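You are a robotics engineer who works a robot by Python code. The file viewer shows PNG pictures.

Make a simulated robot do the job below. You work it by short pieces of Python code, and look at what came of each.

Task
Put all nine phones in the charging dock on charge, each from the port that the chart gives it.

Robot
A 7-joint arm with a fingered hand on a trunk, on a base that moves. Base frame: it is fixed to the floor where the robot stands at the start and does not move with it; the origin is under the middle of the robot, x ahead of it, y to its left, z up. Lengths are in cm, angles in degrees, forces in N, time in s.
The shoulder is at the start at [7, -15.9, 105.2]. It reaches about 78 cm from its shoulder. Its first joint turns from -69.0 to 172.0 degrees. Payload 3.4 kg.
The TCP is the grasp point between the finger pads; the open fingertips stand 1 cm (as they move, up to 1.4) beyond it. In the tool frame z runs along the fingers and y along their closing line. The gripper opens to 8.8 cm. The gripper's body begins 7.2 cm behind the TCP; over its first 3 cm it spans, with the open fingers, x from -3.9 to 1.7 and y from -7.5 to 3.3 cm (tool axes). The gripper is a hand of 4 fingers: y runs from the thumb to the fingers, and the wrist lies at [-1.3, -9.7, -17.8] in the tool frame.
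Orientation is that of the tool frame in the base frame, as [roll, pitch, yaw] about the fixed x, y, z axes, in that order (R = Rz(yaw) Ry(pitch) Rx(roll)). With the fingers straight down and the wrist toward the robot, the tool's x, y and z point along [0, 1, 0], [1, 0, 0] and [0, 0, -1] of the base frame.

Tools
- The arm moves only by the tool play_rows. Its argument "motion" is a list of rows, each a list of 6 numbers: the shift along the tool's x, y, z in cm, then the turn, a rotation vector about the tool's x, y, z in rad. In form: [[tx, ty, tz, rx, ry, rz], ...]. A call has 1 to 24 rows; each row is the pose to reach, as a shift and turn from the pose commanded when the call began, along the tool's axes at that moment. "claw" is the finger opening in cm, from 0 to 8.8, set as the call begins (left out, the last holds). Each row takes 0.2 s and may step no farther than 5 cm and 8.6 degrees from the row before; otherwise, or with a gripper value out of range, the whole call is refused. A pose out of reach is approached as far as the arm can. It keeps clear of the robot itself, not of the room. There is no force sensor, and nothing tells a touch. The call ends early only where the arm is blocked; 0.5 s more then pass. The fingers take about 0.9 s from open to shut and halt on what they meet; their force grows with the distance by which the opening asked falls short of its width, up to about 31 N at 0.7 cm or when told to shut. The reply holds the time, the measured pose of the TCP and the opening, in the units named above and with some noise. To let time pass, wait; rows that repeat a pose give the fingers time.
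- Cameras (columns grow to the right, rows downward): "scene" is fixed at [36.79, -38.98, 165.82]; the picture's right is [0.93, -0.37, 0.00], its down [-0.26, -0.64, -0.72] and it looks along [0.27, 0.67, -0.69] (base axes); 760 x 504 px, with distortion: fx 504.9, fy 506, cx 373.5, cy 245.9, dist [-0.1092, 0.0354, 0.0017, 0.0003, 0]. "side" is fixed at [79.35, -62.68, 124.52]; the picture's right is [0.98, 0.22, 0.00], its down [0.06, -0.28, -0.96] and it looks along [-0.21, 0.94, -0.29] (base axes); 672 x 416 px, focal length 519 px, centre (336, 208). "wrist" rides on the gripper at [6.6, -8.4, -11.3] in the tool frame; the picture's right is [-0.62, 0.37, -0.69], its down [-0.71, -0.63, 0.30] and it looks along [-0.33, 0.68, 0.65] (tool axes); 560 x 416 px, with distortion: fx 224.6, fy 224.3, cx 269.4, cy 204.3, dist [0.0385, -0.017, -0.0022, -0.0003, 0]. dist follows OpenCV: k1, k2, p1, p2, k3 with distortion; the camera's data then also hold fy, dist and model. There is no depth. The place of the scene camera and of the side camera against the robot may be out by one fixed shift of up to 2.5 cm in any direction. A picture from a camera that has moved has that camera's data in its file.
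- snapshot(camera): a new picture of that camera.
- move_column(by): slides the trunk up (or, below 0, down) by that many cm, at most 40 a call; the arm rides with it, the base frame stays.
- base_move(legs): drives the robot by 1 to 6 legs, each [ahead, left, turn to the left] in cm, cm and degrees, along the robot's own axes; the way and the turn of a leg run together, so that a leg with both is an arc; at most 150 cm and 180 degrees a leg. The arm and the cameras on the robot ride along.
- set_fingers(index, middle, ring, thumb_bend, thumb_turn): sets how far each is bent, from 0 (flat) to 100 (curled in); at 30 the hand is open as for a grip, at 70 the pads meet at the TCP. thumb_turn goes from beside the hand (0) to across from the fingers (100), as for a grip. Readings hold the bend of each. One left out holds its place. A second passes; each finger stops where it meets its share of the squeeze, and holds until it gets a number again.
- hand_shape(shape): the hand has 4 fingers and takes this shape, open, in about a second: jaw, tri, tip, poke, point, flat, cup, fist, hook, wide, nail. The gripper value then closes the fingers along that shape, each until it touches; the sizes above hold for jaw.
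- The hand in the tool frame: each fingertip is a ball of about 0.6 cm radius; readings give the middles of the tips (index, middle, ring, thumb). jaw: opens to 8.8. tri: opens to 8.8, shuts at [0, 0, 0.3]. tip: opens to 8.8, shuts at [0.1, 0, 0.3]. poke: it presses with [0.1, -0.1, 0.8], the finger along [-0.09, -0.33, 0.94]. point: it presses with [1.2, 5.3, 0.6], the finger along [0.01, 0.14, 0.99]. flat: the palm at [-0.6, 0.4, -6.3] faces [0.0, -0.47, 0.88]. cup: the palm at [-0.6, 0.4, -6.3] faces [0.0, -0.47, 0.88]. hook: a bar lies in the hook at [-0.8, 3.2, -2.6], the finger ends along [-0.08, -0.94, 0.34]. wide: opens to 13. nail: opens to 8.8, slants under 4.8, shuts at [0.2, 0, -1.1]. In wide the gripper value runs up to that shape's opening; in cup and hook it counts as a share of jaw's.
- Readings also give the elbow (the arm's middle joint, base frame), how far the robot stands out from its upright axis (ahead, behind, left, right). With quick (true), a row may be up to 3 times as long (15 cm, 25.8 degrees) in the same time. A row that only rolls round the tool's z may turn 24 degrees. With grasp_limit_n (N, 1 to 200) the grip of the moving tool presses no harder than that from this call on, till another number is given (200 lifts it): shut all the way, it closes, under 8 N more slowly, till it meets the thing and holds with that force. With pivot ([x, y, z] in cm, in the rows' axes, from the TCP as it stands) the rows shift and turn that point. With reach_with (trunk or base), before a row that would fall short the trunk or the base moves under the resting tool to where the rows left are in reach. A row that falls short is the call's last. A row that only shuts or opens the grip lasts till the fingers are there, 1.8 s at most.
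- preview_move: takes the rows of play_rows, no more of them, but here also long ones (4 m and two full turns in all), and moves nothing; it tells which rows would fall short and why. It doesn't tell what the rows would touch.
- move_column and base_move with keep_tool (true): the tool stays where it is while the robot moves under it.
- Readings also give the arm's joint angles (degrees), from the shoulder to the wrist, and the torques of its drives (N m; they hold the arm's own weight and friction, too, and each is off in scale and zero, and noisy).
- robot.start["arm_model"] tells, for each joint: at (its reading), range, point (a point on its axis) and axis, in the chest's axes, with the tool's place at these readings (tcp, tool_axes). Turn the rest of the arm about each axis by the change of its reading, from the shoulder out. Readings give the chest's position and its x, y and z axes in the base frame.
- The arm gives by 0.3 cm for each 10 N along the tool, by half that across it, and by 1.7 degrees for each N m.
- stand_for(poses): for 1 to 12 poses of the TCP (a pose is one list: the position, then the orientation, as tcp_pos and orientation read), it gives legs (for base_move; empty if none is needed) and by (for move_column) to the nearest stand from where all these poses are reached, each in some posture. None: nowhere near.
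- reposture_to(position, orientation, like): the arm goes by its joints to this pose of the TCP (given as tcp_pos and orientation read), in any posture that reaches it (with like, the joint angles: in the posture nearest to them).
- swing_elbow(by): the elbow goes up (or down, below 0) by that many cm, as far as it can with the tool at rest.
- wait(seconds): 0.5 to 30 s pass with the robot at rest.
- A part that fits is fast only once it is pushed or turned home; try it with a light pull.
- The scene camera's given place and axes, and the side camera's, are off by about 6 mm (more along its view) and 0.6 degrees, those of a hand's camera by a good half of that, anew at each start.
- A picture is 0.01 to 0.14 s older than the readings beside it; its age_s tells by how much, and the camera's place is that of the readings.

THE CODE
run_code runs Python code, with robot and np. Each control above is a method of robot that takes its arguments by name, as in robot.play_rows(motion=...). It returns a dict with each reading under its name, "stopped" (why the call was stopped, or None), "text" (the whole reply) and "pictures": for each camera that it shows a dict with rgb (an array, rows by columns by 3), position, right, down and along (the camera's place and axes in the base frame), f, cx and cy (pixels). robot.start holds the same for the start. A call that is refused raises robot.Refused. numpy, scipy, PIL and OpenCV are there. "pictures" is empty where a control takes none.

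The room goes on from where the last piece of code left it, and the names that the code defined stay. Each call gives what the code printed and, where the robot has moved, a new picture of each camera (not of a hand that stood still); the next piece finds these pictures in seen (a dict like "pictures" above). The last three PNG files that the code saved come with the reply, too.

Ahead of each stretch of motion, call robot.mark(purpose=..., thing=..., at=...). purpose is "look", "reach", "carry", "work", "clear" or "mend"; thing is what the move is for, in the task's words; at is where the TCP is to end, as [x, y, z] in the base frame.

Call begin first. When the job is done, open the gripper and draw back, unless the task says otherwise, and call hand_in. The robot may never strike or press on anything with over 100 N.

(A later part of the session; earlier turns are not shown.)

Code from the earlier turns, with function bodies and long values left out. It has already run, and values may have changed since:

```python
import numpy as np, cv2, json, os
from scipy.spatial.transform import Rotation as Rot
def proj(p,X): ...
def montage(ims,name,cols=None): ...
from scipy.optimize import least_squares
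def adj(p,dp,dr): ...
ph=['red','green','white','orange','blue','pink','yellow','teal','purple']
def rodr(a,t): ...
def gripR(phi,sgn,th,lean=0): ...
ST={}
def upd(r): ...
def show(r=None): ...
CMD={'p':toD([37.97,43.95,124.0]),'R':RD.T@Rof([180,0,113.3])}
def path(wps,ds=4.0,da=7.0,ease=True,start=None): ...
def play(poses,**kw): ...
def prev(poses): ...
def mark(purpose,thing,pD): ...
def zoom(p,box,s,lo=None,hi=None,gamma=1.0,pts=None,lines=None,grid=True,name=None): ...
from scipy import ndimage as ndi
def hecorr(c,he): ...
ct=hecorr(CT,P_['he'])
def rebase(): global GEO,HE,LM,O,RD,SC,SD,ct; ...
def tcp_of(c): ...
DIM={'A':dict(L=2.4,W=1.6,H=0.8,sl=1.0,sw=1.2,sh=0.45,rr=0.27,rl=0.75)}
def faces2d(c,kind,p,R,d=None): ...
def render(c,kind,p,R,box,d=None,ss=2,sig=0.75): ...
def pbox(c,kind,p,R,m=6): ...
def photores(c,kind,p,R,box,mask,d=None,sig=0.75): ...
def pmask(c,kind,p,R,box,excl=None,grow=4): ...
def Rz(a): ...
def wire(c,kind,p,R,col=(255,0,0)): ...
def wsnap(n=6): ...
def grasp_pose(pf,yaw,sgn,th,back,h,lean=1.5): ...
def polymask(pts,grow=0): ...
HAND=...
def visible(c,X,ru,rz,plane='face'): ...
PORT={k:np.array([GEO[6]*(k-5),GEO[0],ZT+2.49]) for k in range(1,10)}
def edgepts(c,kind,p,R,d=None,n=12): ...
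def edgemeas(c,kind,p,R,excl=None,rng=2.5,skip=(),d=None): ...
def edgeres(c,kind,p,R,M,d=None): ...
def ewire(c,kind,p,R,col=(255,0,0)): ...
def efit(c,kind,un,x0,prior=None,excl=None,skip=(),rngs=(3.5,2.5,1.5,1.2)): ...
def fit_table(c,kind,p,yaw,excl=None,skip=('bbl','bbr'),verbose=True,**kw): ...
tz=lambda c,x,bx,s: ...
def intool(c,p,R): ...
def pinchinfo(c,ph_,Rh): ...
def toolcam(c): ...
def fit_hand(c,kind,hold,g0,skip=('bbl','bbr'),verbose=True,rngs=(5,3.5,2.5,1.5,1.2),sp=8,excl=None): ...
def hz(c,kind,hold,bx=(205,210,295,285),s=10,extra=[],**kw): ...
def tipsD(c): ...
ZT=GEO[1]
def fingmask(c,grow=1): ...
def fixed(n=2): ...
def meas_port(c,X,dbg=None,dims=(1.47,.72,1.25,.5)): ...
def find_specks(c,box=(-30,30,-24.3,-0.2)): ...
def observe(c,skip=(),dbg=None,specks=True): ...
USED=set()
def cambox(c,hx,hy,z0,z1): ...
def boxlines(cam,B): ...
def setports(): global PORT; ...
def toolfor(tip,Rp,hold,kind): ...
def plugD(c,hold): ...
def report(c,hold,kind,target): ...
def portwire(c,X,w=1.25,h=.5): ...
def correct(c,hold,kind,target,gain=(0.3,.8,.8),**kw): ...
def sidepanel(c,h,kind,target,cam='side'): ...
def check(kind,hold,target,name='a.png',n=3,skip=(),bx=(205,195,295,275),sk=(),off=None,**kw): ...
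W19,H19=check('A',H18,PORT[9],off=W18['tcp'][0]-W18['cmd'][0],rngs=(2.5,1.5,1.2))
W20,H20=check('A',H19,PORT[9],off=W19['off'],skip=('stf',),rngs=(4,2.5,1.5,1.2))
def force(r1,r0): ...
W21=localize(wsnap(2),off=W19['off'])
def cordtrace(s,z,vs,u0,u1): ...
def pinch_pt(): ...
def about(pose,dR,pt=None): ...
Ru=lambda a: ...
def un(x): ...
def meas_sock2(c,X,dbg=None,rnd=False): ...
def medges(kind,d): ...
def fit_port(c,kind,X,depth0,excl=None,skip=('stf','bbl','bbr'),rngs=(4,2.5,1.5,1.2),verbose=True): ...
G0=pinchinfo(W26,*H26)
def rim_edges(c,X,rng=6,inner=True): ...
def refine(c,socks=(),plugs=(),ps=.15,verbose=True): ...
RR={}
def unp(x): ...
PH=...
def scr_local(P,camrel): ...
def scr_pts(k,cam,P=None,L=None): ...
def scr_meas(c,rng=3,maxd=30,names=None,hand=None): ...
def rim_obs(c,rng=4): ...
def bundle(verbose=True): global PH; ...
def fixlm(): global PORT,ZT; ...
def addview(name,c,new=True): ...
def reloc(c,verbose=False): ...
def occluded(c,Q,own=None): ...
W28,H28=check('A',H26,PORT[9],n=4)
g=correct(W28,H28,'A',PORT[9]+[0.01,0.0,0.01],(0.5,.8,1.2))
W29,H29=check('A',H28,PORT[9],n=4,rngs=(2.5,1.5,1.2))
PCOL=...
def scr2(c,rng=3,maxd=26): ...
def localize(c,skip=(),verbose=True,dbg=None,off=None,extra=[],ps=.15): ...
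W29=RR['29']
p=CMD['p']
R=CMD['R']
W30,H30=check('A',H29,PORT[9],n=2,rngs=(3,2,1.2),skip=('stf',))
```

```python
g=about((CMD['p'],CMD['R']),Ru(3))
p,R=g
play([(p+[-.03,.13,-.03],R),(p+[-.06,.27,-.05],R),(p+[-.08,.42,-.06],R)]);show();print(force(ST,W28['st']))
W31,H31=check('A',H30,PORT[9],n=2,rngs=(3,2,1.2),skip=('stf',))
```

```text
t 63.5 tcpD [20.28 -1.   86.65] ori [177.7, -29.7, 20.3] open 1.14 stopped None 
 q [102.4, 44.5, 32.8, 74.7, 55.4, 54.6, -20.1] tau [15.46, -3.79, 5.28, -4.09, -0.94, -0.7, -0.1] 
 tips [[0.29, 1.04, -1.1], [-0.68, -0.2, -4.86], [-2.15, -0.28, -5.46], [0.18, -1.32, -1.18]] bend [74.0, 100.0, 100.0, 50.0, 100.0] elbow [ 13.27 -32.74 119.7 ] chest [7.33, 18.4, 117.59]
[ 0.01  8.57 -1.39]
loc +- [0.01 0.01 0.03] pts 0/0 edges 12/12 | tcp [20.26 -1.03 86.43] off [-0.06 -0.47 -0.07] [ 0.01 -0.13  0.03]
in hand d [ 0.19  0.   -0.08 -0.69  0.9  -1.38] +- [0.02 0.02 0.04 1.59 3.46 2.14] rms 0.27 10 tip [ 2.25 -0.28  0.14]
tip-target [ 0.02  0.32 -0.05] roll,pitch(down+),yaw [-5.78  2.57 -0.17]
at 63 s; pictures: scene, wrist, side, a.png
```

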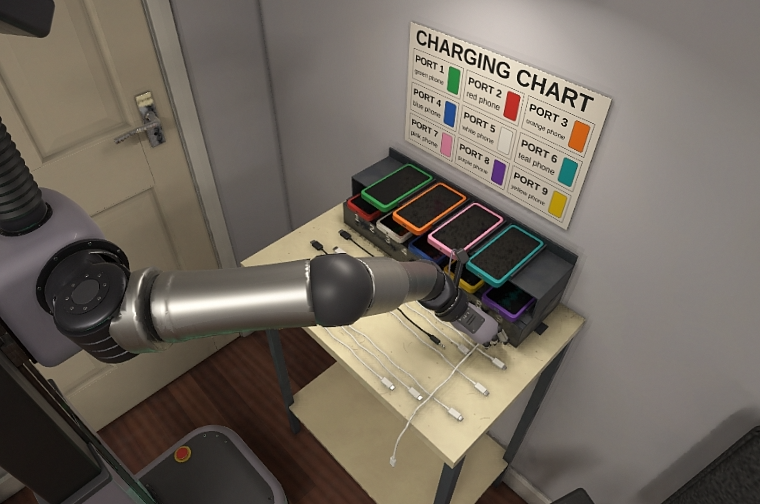

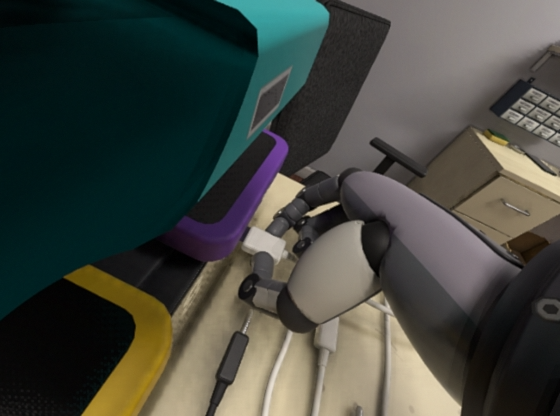

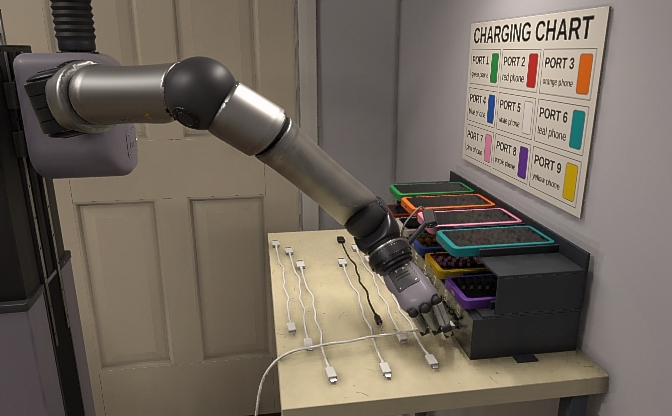

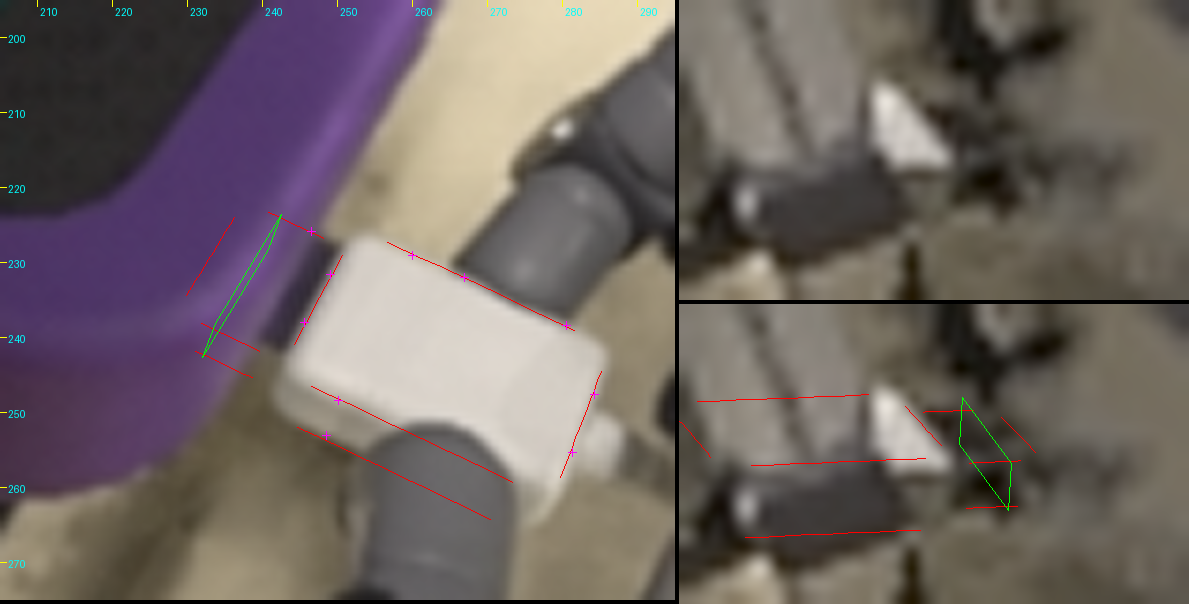

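```python
g=about((CMD['p'],CMD['R']),Ru(1.5))
p,R=g
play([(p,R),(p+[0,.13,-.02],R),(p+[0,.27,-.03],R),(p+[0,.4,-.04],R)],claw=0,grasp_limit_n=18);show();print(force(ST,W28['st']))
W32,H32=check('A',H31,PORT[9],n=2,rngs=(3,2,1.2),skip=('stf','stl','str','sbl'))
```

```text
t 64.5 tcpD [20.21 -0.66 86.54] ori [177.6, -31.0, 20.2] open 1.05 stopped None 
 q [101.7, 44.1, 32.9, 74.1, 54.3, 54.1, -18.2] tau [16.86, -4.83, 6.31, -4.62, -1.32, -1.08, 0.04] 
 tips [[0.18, 0.96, -1.06], [-0.68, -0.2, -4.86], [-2.15, -0.28, -5.46], [0.06, -1.31, -1.17]] bend [73.0, 100.0, 100.0, 50.0, 100.0] elbow [ 13.18 -32.52 119.36] chest [7.24, 18.4, 117.66]
[-0.33 12.07 -0.82]
loc +- [0.01 0.01 0.03] pts 0/0 edges 13/13 | tcp [20.23 -0.75 86.39] off [-0.09 -0.62 -0.08] [-0.07 -0.12 -0.16]
in hand d [ 0.1   0.01 -0.22  2.2   2.93 -0.11] +- [0.03 0.03 0.07 1.36 4.73 1.9 ] rms 0.31 7 tip [ 2.23 -0.3   0.2 ]
tip-target [-0.02  0.58 -0.11] roll,pitch(down+),yaw [-3.59  4.06 -0.69]
at 65 s; pictures: scene, wrist, side, a.png
```

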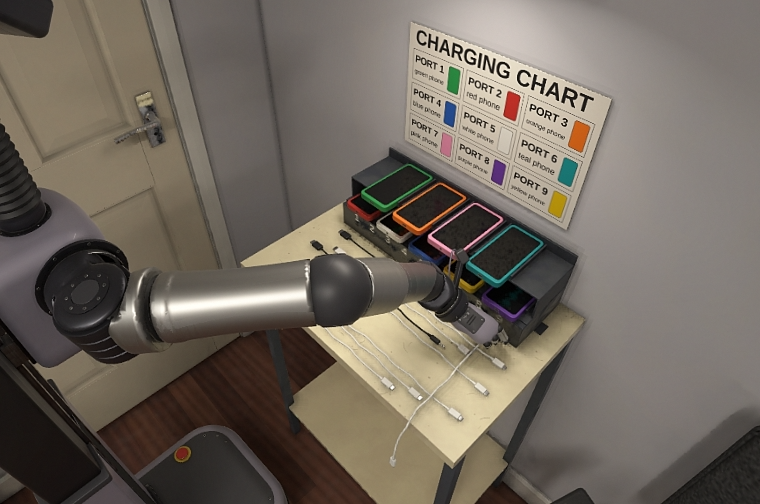

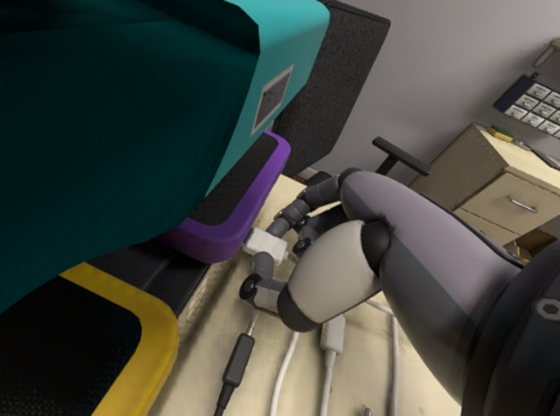

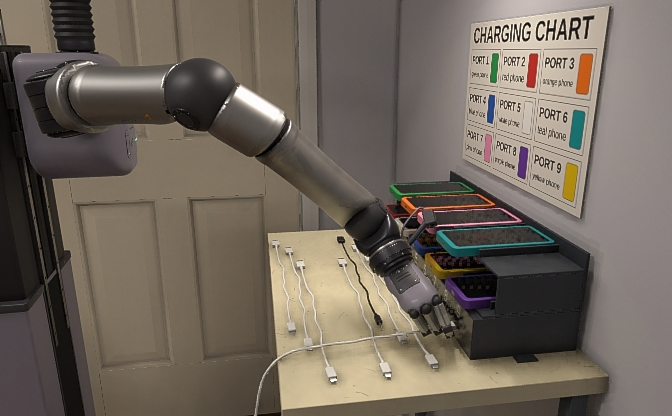

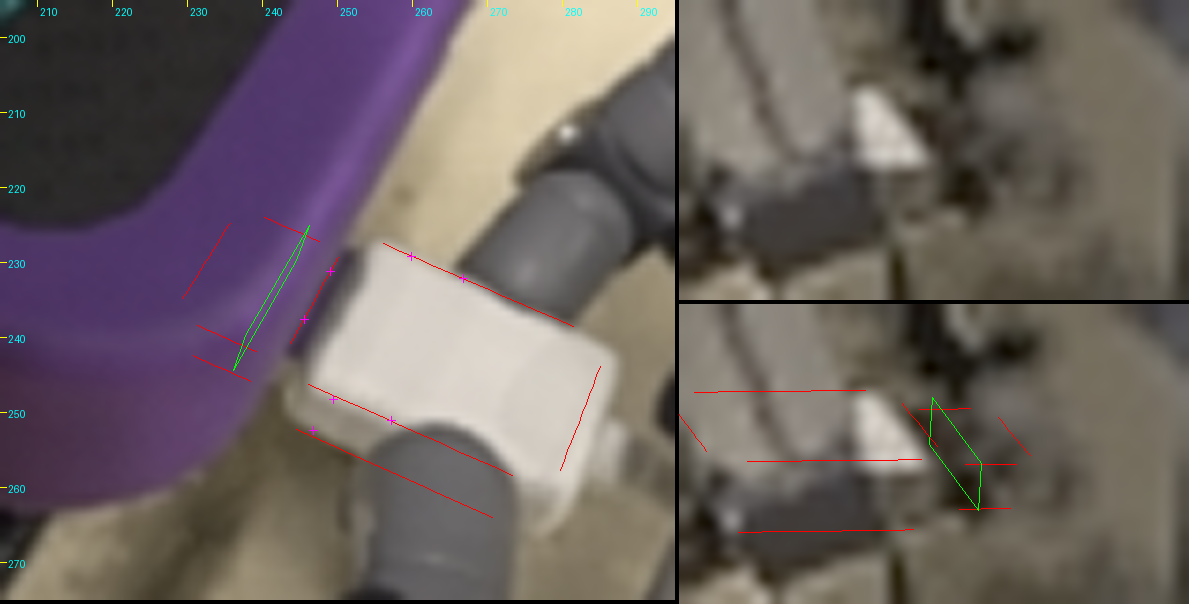

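```python
g=about((CMD['p'],CMD['R']),Ru(2))
p,R=g
play([(p,R),(p+[0,.2,0],R),(p+[0,.4,0],R),(p+[0,.58,0],R)],claw=0,grasp_limit_n=25);show();print(force(ST,W28['st']))
G0=G0+[.3,0,0]
W33,H33=check('A',H31,PORT[9],n=2,rngs=(4,2,1.2),skip=('stf','stl','str','sbl','btf'))
```

```text
t 65.7 tcpD [20.27 -0.3  86.55] ori [177.7, -33.2, 20.5] open 1.11 stopped None 
 q [101.0, 44.0, 32.9, 73.5, 52.1, 52.9, -15.5] tau [18.67, -4.59, 6.61, -6.35, -1.8, -1.01, 0.08] 
 tips [[0.29, 0.99, -1.09], [-0.68, -0.2, -4.86], [-2.15, -0.28, -5.46], [0.12, -1.24, -1.19]] bend [74.0, 100.0, 100.0, 50.0, 100.0] elbow [ 13.19 -32.22 119.27] chest [7.17, 18.46, 117.63]
[ 2.2  16.16 -0.11]
loc +- [0.01 0.01 0.03] pts 0/0 edges 13/13 | tcp [20.22 -0.26 86.36] off [-0.1  -0.74 -0.13] [-0.01 -0.05  0.19]
in hand d [ 0.02  0.02 -0.06  0.04 -0.07  1.5 ] +- [0.02 0.03 0.06 3.2  3.51 1.8 ] rms 0.30 6 tip [ 2.1  -0.3   0.09]
tip-target [-0.04  0.87 -0.04] roll,pitch(down+),yaw [-5.67 -0.82  1.5 ]
at 66 s; pictures: scene, wrist, side, a.png
```

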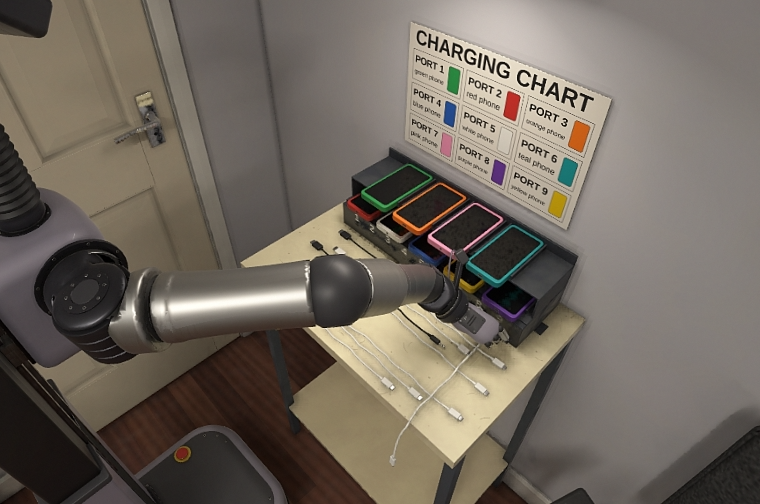

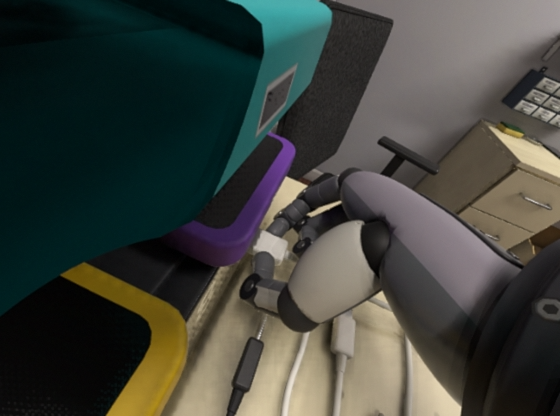

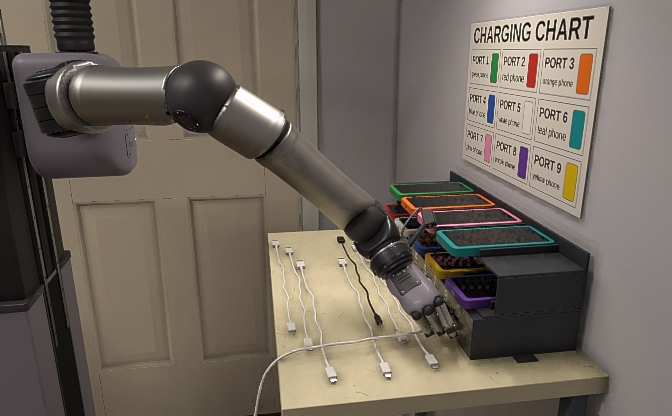

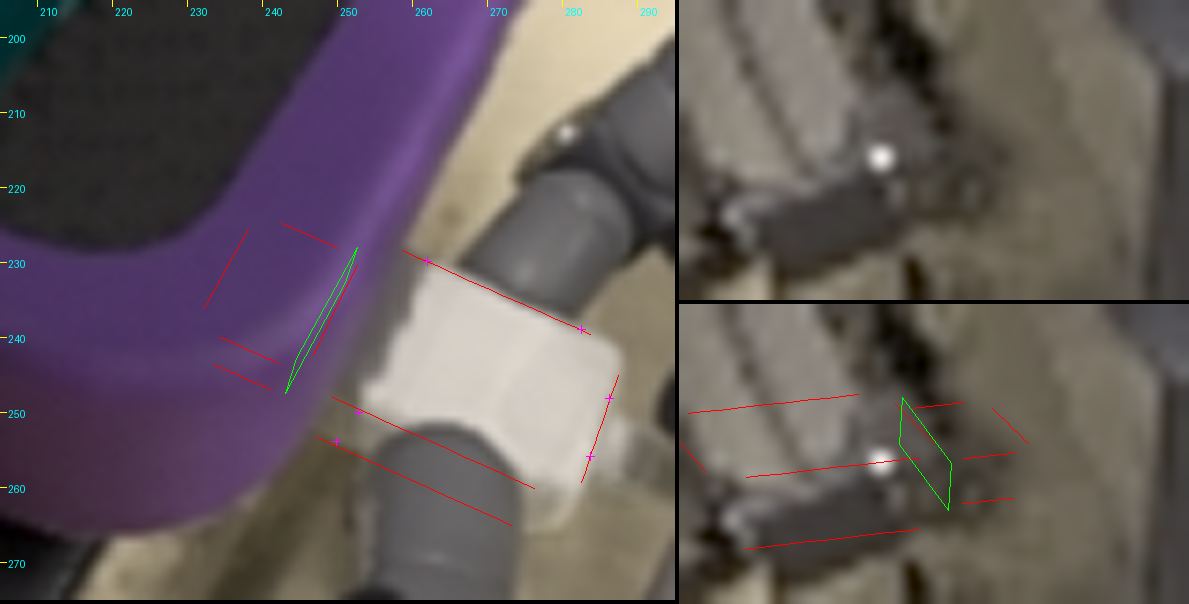

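```python
p,R=CMD['p'],CMD['R']
play([(p+[0,.15,0],R),(p+[0,.3,0],R)]);show();print(force(ST,W28['st']))
sk=('stf','stl','str','sbl','btf')
W34,H34=check('A',H33,PORT[9],n=2,rngs=(3,2,1.2),skip=sk,name='b.png')
p=CMD['p']
play(path([(p+[0,-1.1,0],R)],ds=.4));show();print(force(ST,W28['st']))
W35,H35=check('A',H33,PORT[9],n=2,rngs=(4,2,1.2),skip=sk)
```

```text
t 66.7 tcpD [20.19 -0.01 86.58] ori [177.8, -33.2, 20.4] open 1.12 stopped None 
 q [100.6, 43.7, 33.1, 72.7, 52.6, 52.6, -15.9] tau [19.37, -4.06, 6.41, -7.26, -2.06, -0.79, 0.07] 
 tips [[0.29, 0.99, -1.09], [-0.68, -0.2, -4.86], [-2.15, -0.28, -5.46], [-0.01, -1.33, -1.33]] bend [74.0, 100.0, 100.0, 50.0, 100.0] elbow [ 12.77 -32.43 119.19] chest [7.12, 18.48, 117.64]
[ 3.93 17.15  0.68]
loc +- [0.03 0.03 0.15] pts 0/0 edges 11/11 | tcp [20.23 -0.13 86.49] off [-0.1  -0.91  0.  ] [ 0.07 -0.   -0.01]
in hand d [ 0.08  0.02 -0.09  0.33  0.01  1.79] +- [0.02 0.03 0.06 3.03 3.82 2.16] rms 0.44 6 tip [ 1.99 -0.41 -0.04]
tip-target [-0.15  0.84  0.14] roll,pitch(down+),yaw [-5.32 -0.73  3.08]
t 67.9 tcpD [20.23 -0.22 86.45] ori [177.8, -33.2, 20.5] open 1.0 stopped None 
 q [101.9, 44.7, 32.6, 75.2, 51.4, 53.5, -14.8] tau [13.47, -1.41, 3.15, -2.37, -0.2, 0.2, -0.24] 
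 tips [[0.36, 1.03, -0.99], [-0.68, -0.2, -4.86], [-2.15, -0.28, -5.46], [0.21, -1.2, -1.18]] bend [73.0, 100.0, 100.0, 50.0, 100.0] elbow [ 13.35 -32.91 119.51] chest [7.52, 18.44, 117.54]
[-0.41 -0.43 -0.41]
loc +- [0.01 0.01 0.03] pts 0/0 edges 13/13 | tcp [20.18 -0.31 86.35] off [-0.14  0.01 -0.14] [ 0.   -0.    0.11]
in hand d [ 0.05  0.02 -0.11 -2.82 -1.8  -0.08] +- [0.02 0.04 0.07 2.69 3.2  1.77] rms 0.21 6 tip [ 2.21 -0.26  0.03]
tip-target [-0.04  0.89  0.07] roll,pitch(down+),yaw [-8.45 -2.64  1.57]
at 68 s; pictures: scene, wrist, side, b.png, a.png
```

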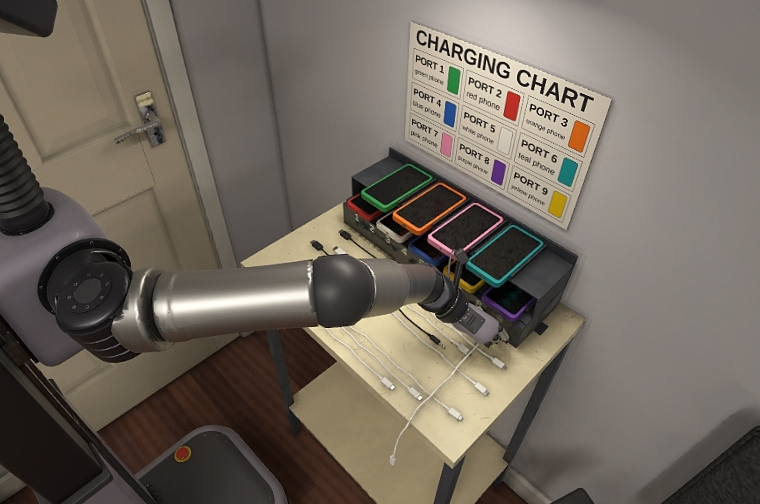

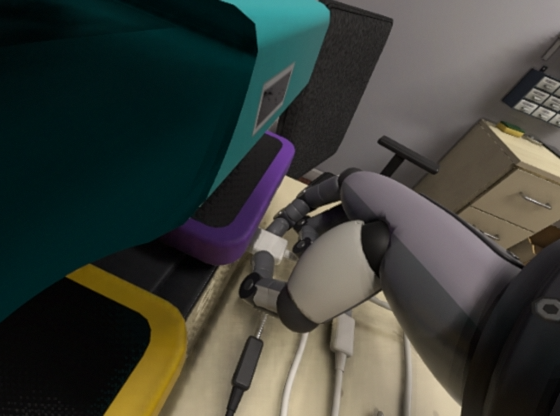

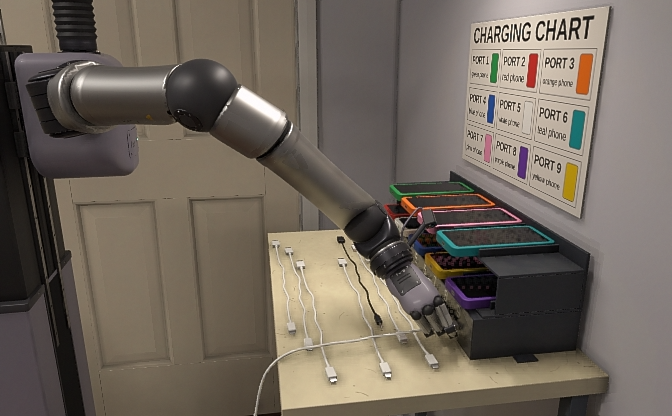

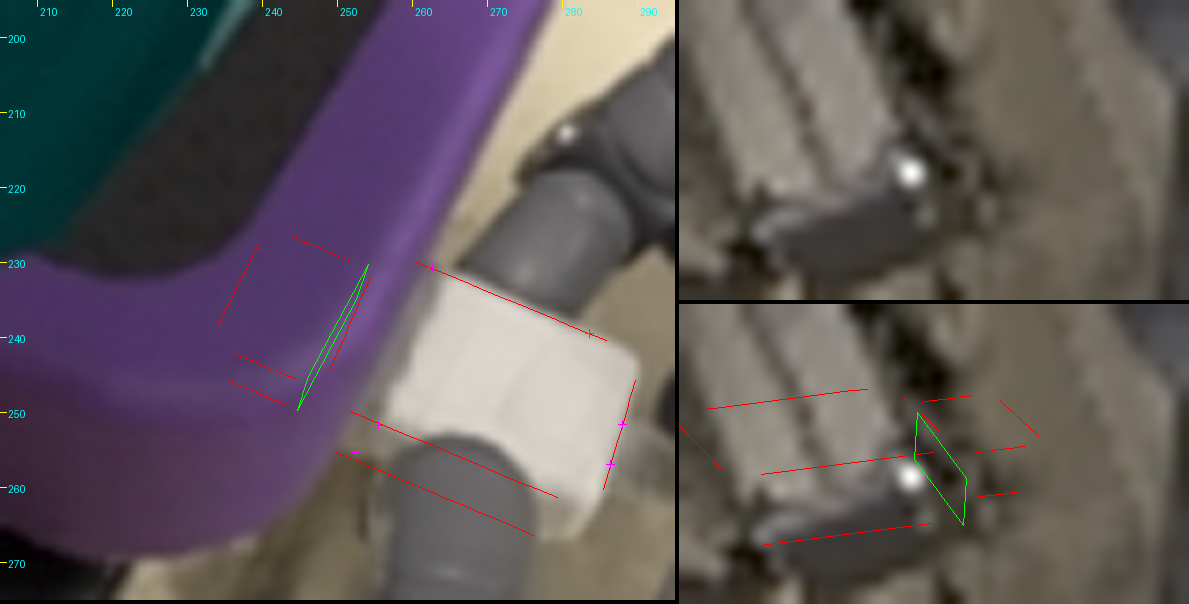

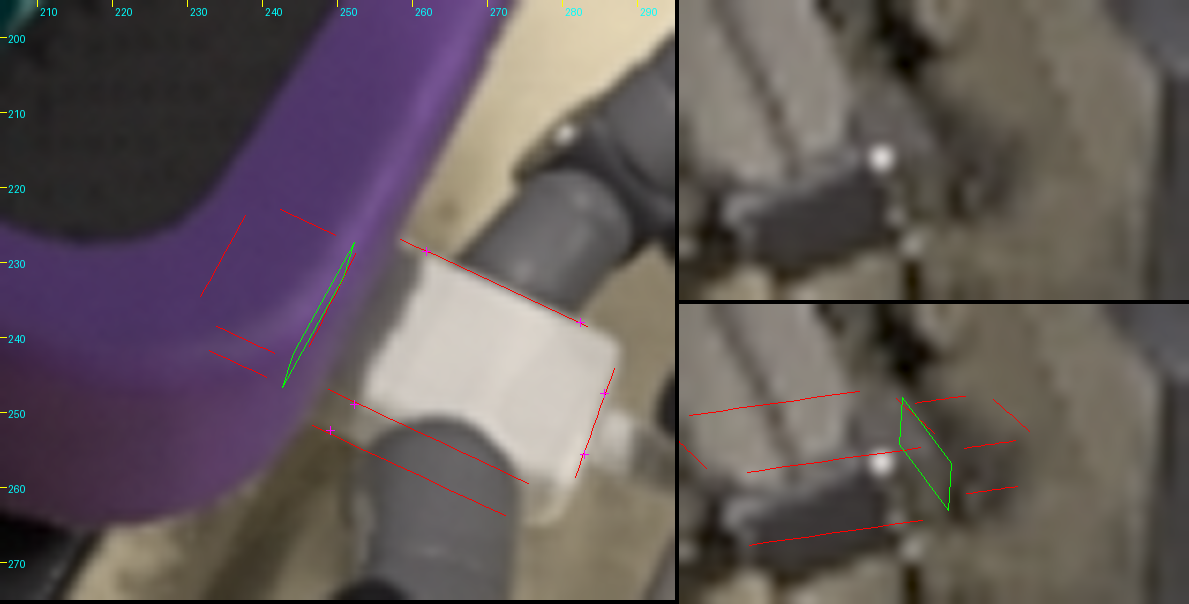

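```python
p,R=CMD['p'],CMD['R']
play([(p+[0,-.12,0],R),(p+[0,-.22,0],R)]);print(force(ST,W28['st']))
W36,H36=check('A',H35,PORT[9],n=2,rngs=(3,2,1.2),skip=sk,name='b.png')
mark('clear','USB plug in port 9',p+[0,-4,3])
play([(p,R)],claw=2.1)
play(path([(p+[0,-.8,1.2],R),(p+[-1,-4,4],R)],ds=1.6));show()
USED.add(9)
W37=localize(wsnap(3));x37,P37=fit_port(W37,'A',PORT[9],.9,fingmask(W37),skip=sk+('bbl','bbr'));print(W37['eres'])
uv=proj(W37,P37[0])[0];s5,s6=fixed(2);uv2=proj(s6,P37[0])[0]
montage([zoom(W37,(uv[0]-25,uv[1]-30,uv[0]+50,uv[1]+35),9,gamma=.7,lines=ewire(W37,'A',*P37)),zoom(s6,(uv2[0]-30,uv2[1]-20,uv2[0]+15,uv2[1]+15),14,gamma=.7,lines=ewire(s6,'A',*P37))],'a.png')
```

```text
[-0.56 -2.78 -0.25]
loc +- [0.01 0.01 0.03] pts 0/0 edges 13/13 | tcp [20.17 -0.39 86.32] off [-0.15  0.15 -0.17] [-0.07  0.02  0.16]
in hand d [-0.02  0.02 -0.1   0.23  0.67 -1.57] +- [0.02 0.04 0.08 2.63 3.13 1.66] rms 0.26 6 tip [ 2.26 -0.19  0.09]
tip-target [0.01 0.87 0.01] roll,pitch(down+),yaw [-8.12 -2.12 -0.04]
t 70.5 tcpD [19.48 -4.33 90.57] ori [177.9, -33.1, 20.5] open 2.15 stopped None 
 q [113.8, 54.2, 30.3, 92.8, 46.4, 62.2, -14.3] tau [12.22, -2.63, 3.83, -1.99, -0.38, 0.33, -0.19] 
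 tips [[0.24, 1.71, -1.02], [-0.72, -0.33, -3.93], [-2.17, -0.58, -4.64], [0.04, -1.68, -1.23]] bend [71.0, 93.0, 95.0, 50.0, 100.0] elbow [ 16.59 -36.52 122.38] chest [7.48, 18.55, 117.72]
loc +- [0.01 0.01 0.01] pts 5/5 edges 37/37 | tcp [19.4  -4.48 90.42] off [ 0.08 -0.16 -0.07] [0.04 0.1  0.16]
depth,du,dz,roll,pitch,yaw [ 0.86 -0.02 -0.   -4.71 -1.18 -0.66] +- [0.05 0.03 0.03 1.88 3.62 2.03] rms 0.16 8
[('btl', -0.1), ('btl', 0.3), ('btl', 0.2), ('btr', 0.1), ('btr', -0.2), ('btr', -0.1), ('btb', -0.0), ('btb', 0.0)]
at 70 s; pictures: scene, wrist, side, b.png, a.png
```

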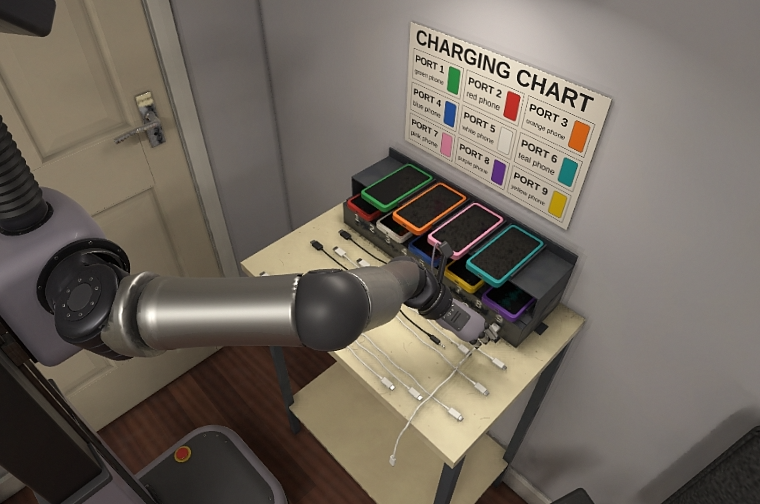

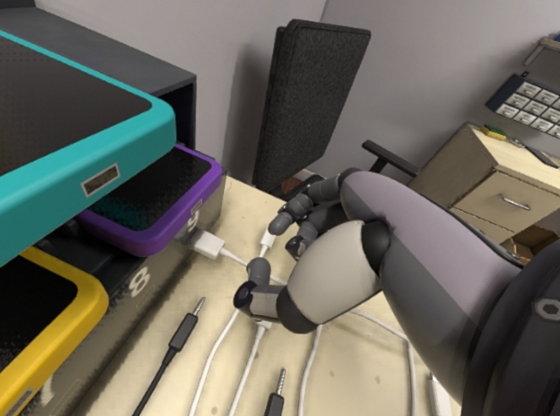

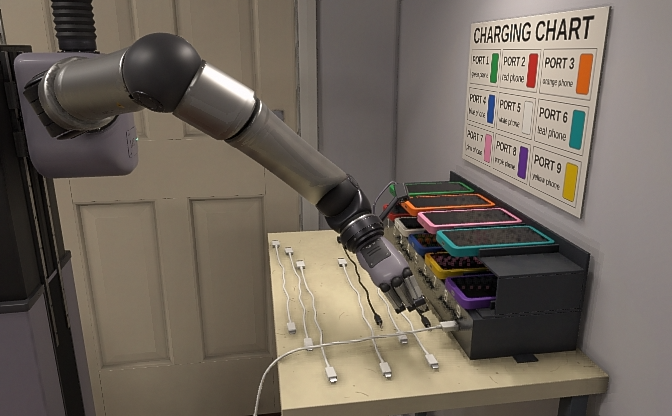

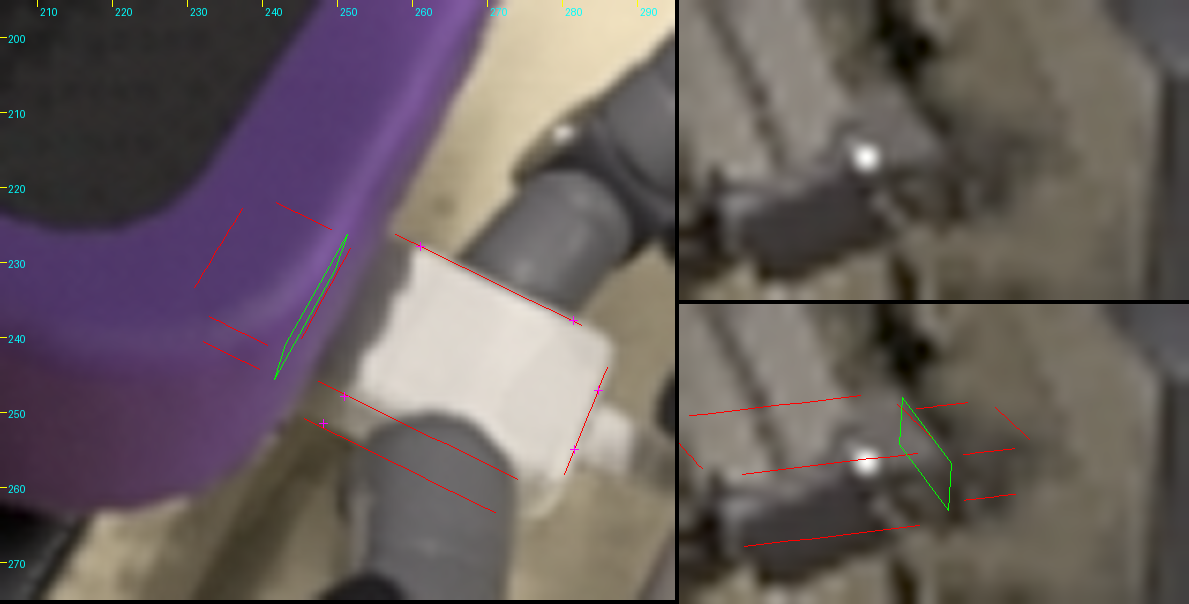

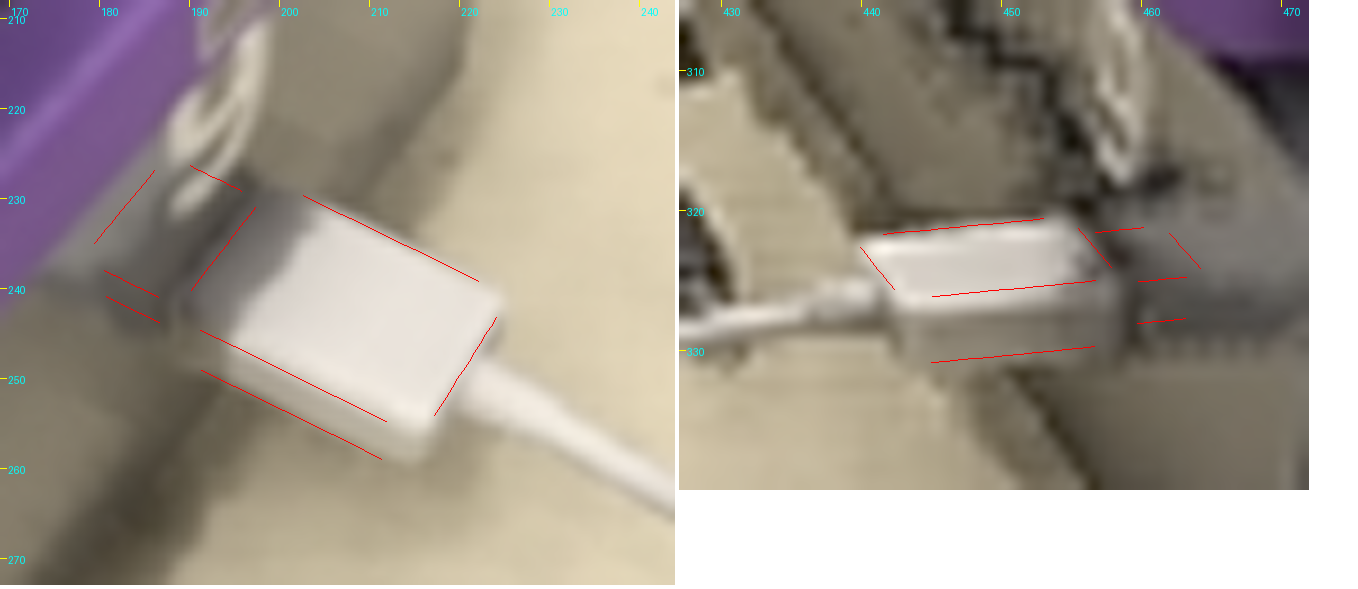

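```python
CABLE={9:4}
PINCH=np.array([0.05,-.05,0.3])
xA={1:(-23.82,-23.3,180.8)}
g=grasp_pose(xA[1][:2],xA[1][2],1,30,1.5,1.4,1.5)
mark('reach','USB plug of the cable for port 8',g[0]-[0,0,1])
upd(robot.hand_shape(shape='tip'))
pa=path([((8,-11,95),gripR(120,1,30,1.5)),(g[0]+[2.5,1.5,5],gripR(172,1,30,1.5)),(g[0]+[.15,.1,0],g[1])],ds=3.8)
r=prev(pa)
if 'every row' in r['text']:
    play(pa,claw=2.1);show()
    W40=localize(wsnap(4));print(tipsD(W40))
    x40=fit_table(W40,'A',xA[1][:2],xA[1][2],fingmask(W40));tz(W40,x40,(200,205,300,305),7).save('a.png')
```

```text
every row is in reach
fingertips at the last pose, as now bent (base frame): [[46.9, 36.6, 86.6], [43.2, 32.1, 89.8], [43.5, 30.6, 89.7], [37.9, 32.8, 86.5]]
t 75.3 tcpD [-22.16 -23.07  86.84] ori [178.3, -29.9, 113.2] open 2.0 stopped None 
 q [103.1, 35.2, 37.1, 133.4, 1.4, 52.0, -25.3] tau [10.03, -0.45, 3.48, 0.21, -0.44, 0.11, -0.17] 
 tips [[0.07, 1.62, 0.4], [-0.68, -0.32, -3.87], [-2.07, -0.59, -4.58], [-0.08, -1.68, 0.1]] bend [60.0, 93.0, 95.0, 60.0, 100.0] elbow [  9.34 -30.04 120.8 ] chest [7.48, 18.59, 117.68]
loc +- [0.04 0.03 0.04] pts 12/12 edges 0/0 | tcp [-22.16 -23.23  86.68] off [-0.19 -0.1   0.14] [-0.1   0.02  0.12]
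[[-22.45 -21.61   1.51]
 [-22.12 -24.91   1.61]]
plug on table [-23.69 -23.3  181.81] +- [0.01 0.01 0.65] rms 0.26 15
at 75 s; pictures: scene, wrist, side, a.png
```

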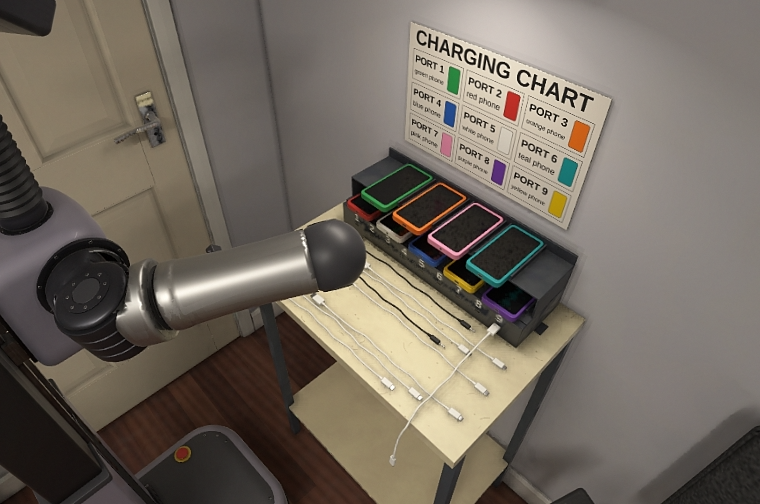

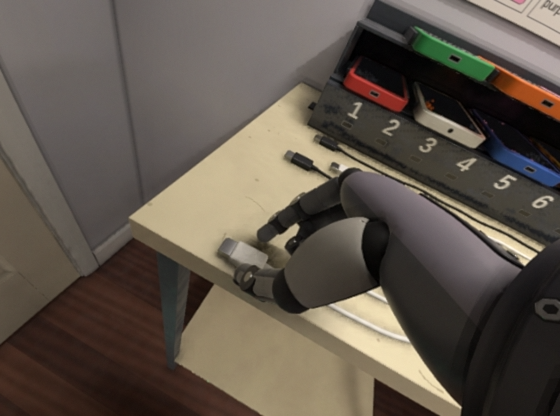

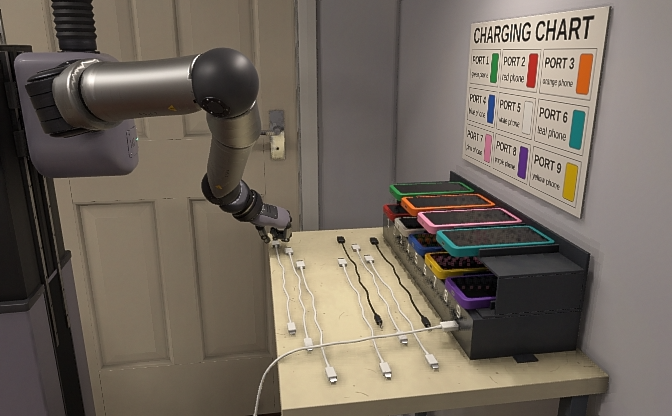

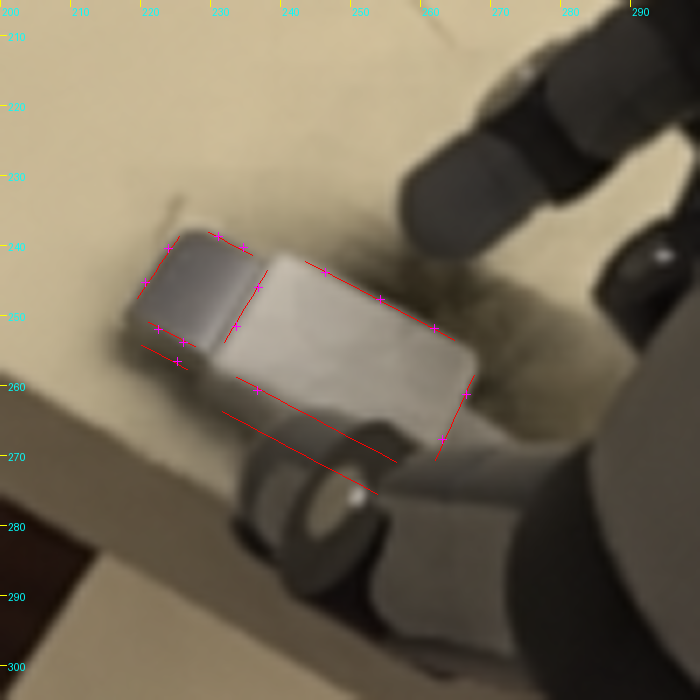

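```python
g=about((CMD['p']+[.08,.15,-1.22],CMD['R']),rodr([-1,0,0],np.radians(-1.2)))
play(path([g],ds=.5));show();print(force(ST,W40['st']))
W41=localize(wsnap(3));print(tipsD(W41))
play([g],claw=0,grasp_limit_n=12);show()
W42=localize(wsnap(4));print(tipsD(W42))
def fingmask(c,grow=1):
    tp=np.array(c['st']['fingertips']);m=np.zeros((416,560),np.uint8)
    i=proj(ct,tp[0])[0];t=proj(ct,tp[3])[0];P=lambda q:tuple(int(round(v-.5)) for v in q)
    if c['st']['shape']=='nail':
        cv2.line(m,P(i+[1,-2]),P(i+[14,-15]),1,14);cv2.line(m,P(i+[14,-15]),(345,185),1,24)
        cv2.line(m,P(t+[.5,-.5]),P(t+[0,16]),1,22);cv2.line(m,P(t+[-12,22]),P(t+[-14,32]),1,24);cv2.line(m,P(t+[0,33]),P(t+[45,35]),1,34)
    else:
        cv2.line(m,P(i+[2,-2]),P(i+[15,-12]),1,13);cv2.line(m,P(i+[15,-12]),(345,185),1,24)
        cv2.line(m,P(t),P(t+[2,8]),1,20);cv2.line(m,P(t+[9,0]),P(t+[4,12]),1,20);cv2.line(m,P(t+[14,9]),P(t+[45,9]),1,30)
    m=(m>0)|polymask([(288,246),(297,228),(345,180),(560,230),(560,416),(290,335),(276,300),(286,275),(295,260)])
    return ndi.binary_dilation(m,iterations=grow)
x42=fit_table(W42,'A',(x40[0],tipsD(W42)[:,1].mean()),x40[2],fingmask(W42),rngs=(4,2.5,1.5,1.2));print(W42['eres'])
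HOLD=intool(W42,np.r_[x42[:2],ZT+DIM['A']['H']/2],Rz(x42[2]));G0=pinchinfo(W42,*HOLD);print(G0)
montage([zoom(W41,(205,210,290,295),7),tz(W42,x42,(205,210,290,295),7)],'a.png')
```

```text
t 76.6 tcpD [-21.9  -22.99  85.83] ori [176.3, -30.2, 114.2] open 2.21 stopped None 
 q [100.4, 35.4, 36.7, 132.1, -2.8, 53.3, -24.4] tau [6.59, -0.31, 0.26, -0.02, 0.55, -0.17, -0.34] 
 tips [[0.07, 1.53, 0.35], [-0.68, -0.32, -3.87], [-2.07, -0.59, -4.58], [-0.08, -1.68, 0.1]] bend [61.0, 93.0, 95.0, 60.0, 100.0] elbow [  9.55 -30.09 119.79] chest [7.32, 18.51, 117.73]
[ 1.64 -1.06 -8.36]
loc +- [0.03 0.03 0.04] pts 12/12 edges 0/0 | tcp [-22.   -23.08  85.72] off [-0.1  -0.09  0.4 ] [0.41 0.28 0.08]
[[-22.26 -21.54   0.64]
 [-21.96 -24.75   0.6 ]]
t 77.4 tcpD [-21.91 -22.74  86.05] ori [176.2, -30.2, 114.3] open 1.41 stopped None 
 q [100.5, 35.5, 36.8, 132.1, -2.8, 53.4, -24.4] tau [5.57, -0.83, -0.84, 1.3, 0.92, -0.93, -0.41] 
 tips [[0.14, 1.29, 0.38], [-0.68, -0.32, -3.87], [-2.07, -0.59, -4.58], [-0.02, -1.64, 0.21]] bend [62.0, 93.0, 95.0, 61.0, 100.0] elbow [  9.55 -30.09 119.79] chest [7.37, 18.52, 117.72]
loc +- [0.04 0.03 0.04] pts 12/12 edges 0/0 | tcp [-21.96 -22.94  85.81] off [-0.06  0.05  0.5 ] [0.62 0.39 0.11]
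[[-22.3  -21.64   0.73]
 [-22.03 -24.57   0.63]]
plug on table [-23.71 -23.28 181.51] +- [0.01 0.01 0.55] rms 0.22 17
[('btl', -0.2), ('btl', 0.2), ('stl', 0.4), ('stl', 0.2), ('sbl', -0.1), ('sbl', -0.3), ('btr', -0.0), ('btr', -0.0), ('btr', 0.2), ('str', -0.2), ('str', -0.1), ('btf', 0.2), ('btf', 0.2), ('btb', 0.0), ('btb', -0.5), ('stf', -0.1), ('stf', -0.2)]
[[-1.46 -1.6   0.36]
 [-1.65  1.33  0.26]]
at 77 s; pictures: scene, wrist, side, a.png
```

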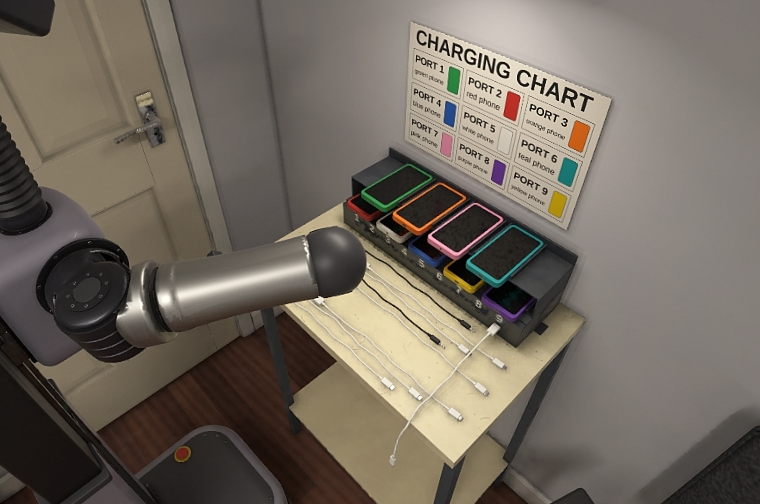

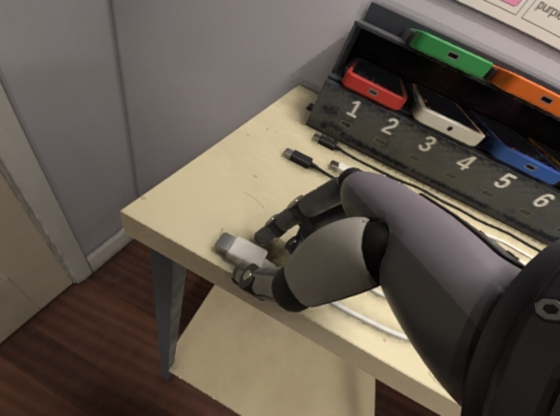

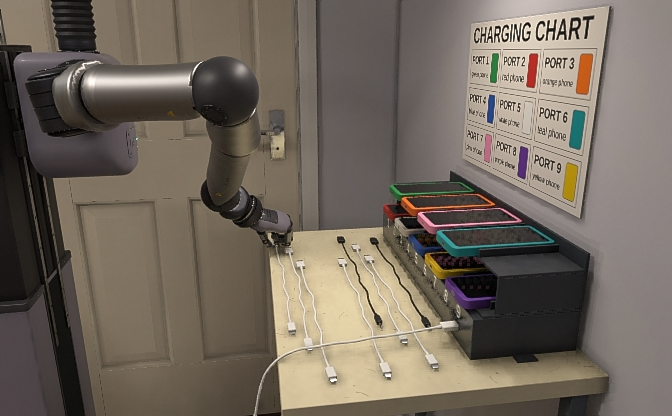

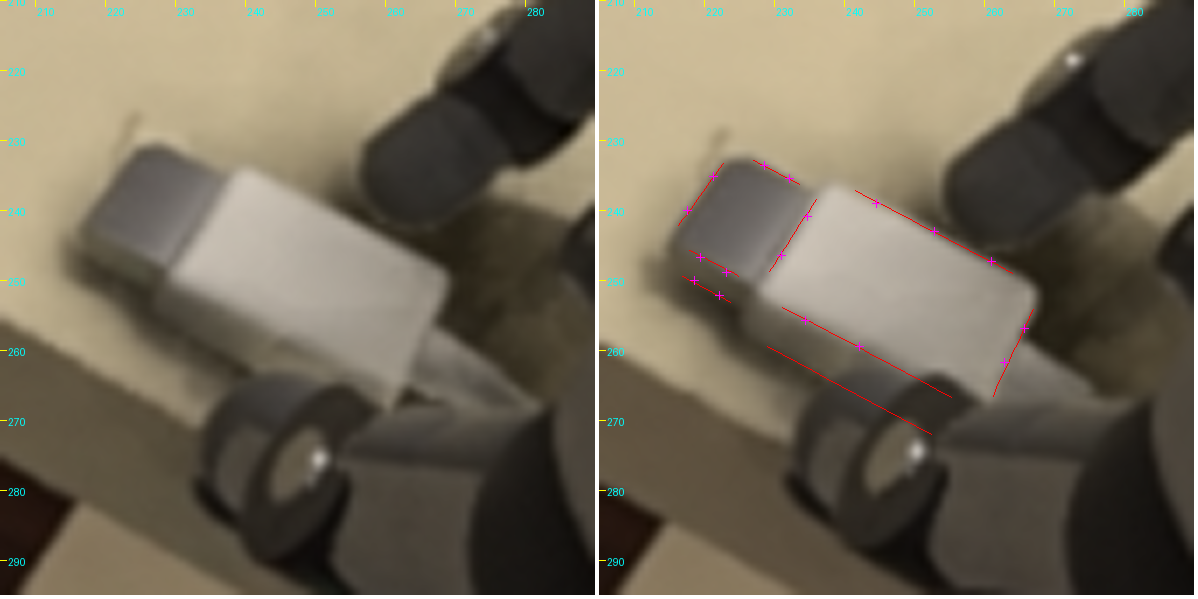

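```python
p,R=CMD['p'],CMD['R']
play([(p+[0,-.08,.16],R),(p+[0,-.12,.28],R),(p+[0,-.12,.28],R)]);show();print(force(ST,W40['st']))
W43=localize(wsnap(4));print(tipsD(W43))
x43=fit_table(W43,'A',(x42[0],tipsD(W43)[:,1].mean()),x42[2],fingmask(W43),rngs=(4,2.5,1.5,1.2))
HOLD=intool(W43,np.r_[x43[:2],ZT+DIM['A']['H']/2],Rz(x43[2]));G0=pinchinfo(W43,*HOLD);print(G0)
tz(W43,x43,(205,210,290,295),7).save('a.png')
```

```text
t 78.7 tcpD [-21.87 -22.97  85.93] ori [176.6, -30.1, 113.9] open 0.91 stopped None 
 q [100.7, 35.6, 36.6, 132.5, -2.5, 53.4, -24.5] tau [8.36, -0.92, 1.73, 0.9, 0.17, -0.3, -0.29] 
 tips [[0.17, 0.68, 0.49], [-0.74, -0.28, -4.73], [-2.13, -0.6, -5.21], [-0.09, -1.46, 0.19]] bend [67.0, 99.0, 99.0, 61.0, 100.0] elbow [  9.72 -30.34 120.21] chest [7.44, 18.51, 117.64]
[ 1.1  -2.41 -3.46]
loc +- [0.03 0.03 0.04] pts 12/12 edges 0/0 | tcp [-21.89 -23.12  85.74] off [ 0.   -0.02  0.15] [0.2  0.21 0.03]
[[-22.3  -22.43   0.54]
 [-21.89 -24.57   0.56]]
plug on table [-23.64 -23.62 183.97] +- [0.01 0.01 0.95] rms 0.40 15
[[-1.42 -1.09  0.17]
 [-1.68  1.07  0.19]]
at 79 s; pictures: scene, wrist, side, a.png
```

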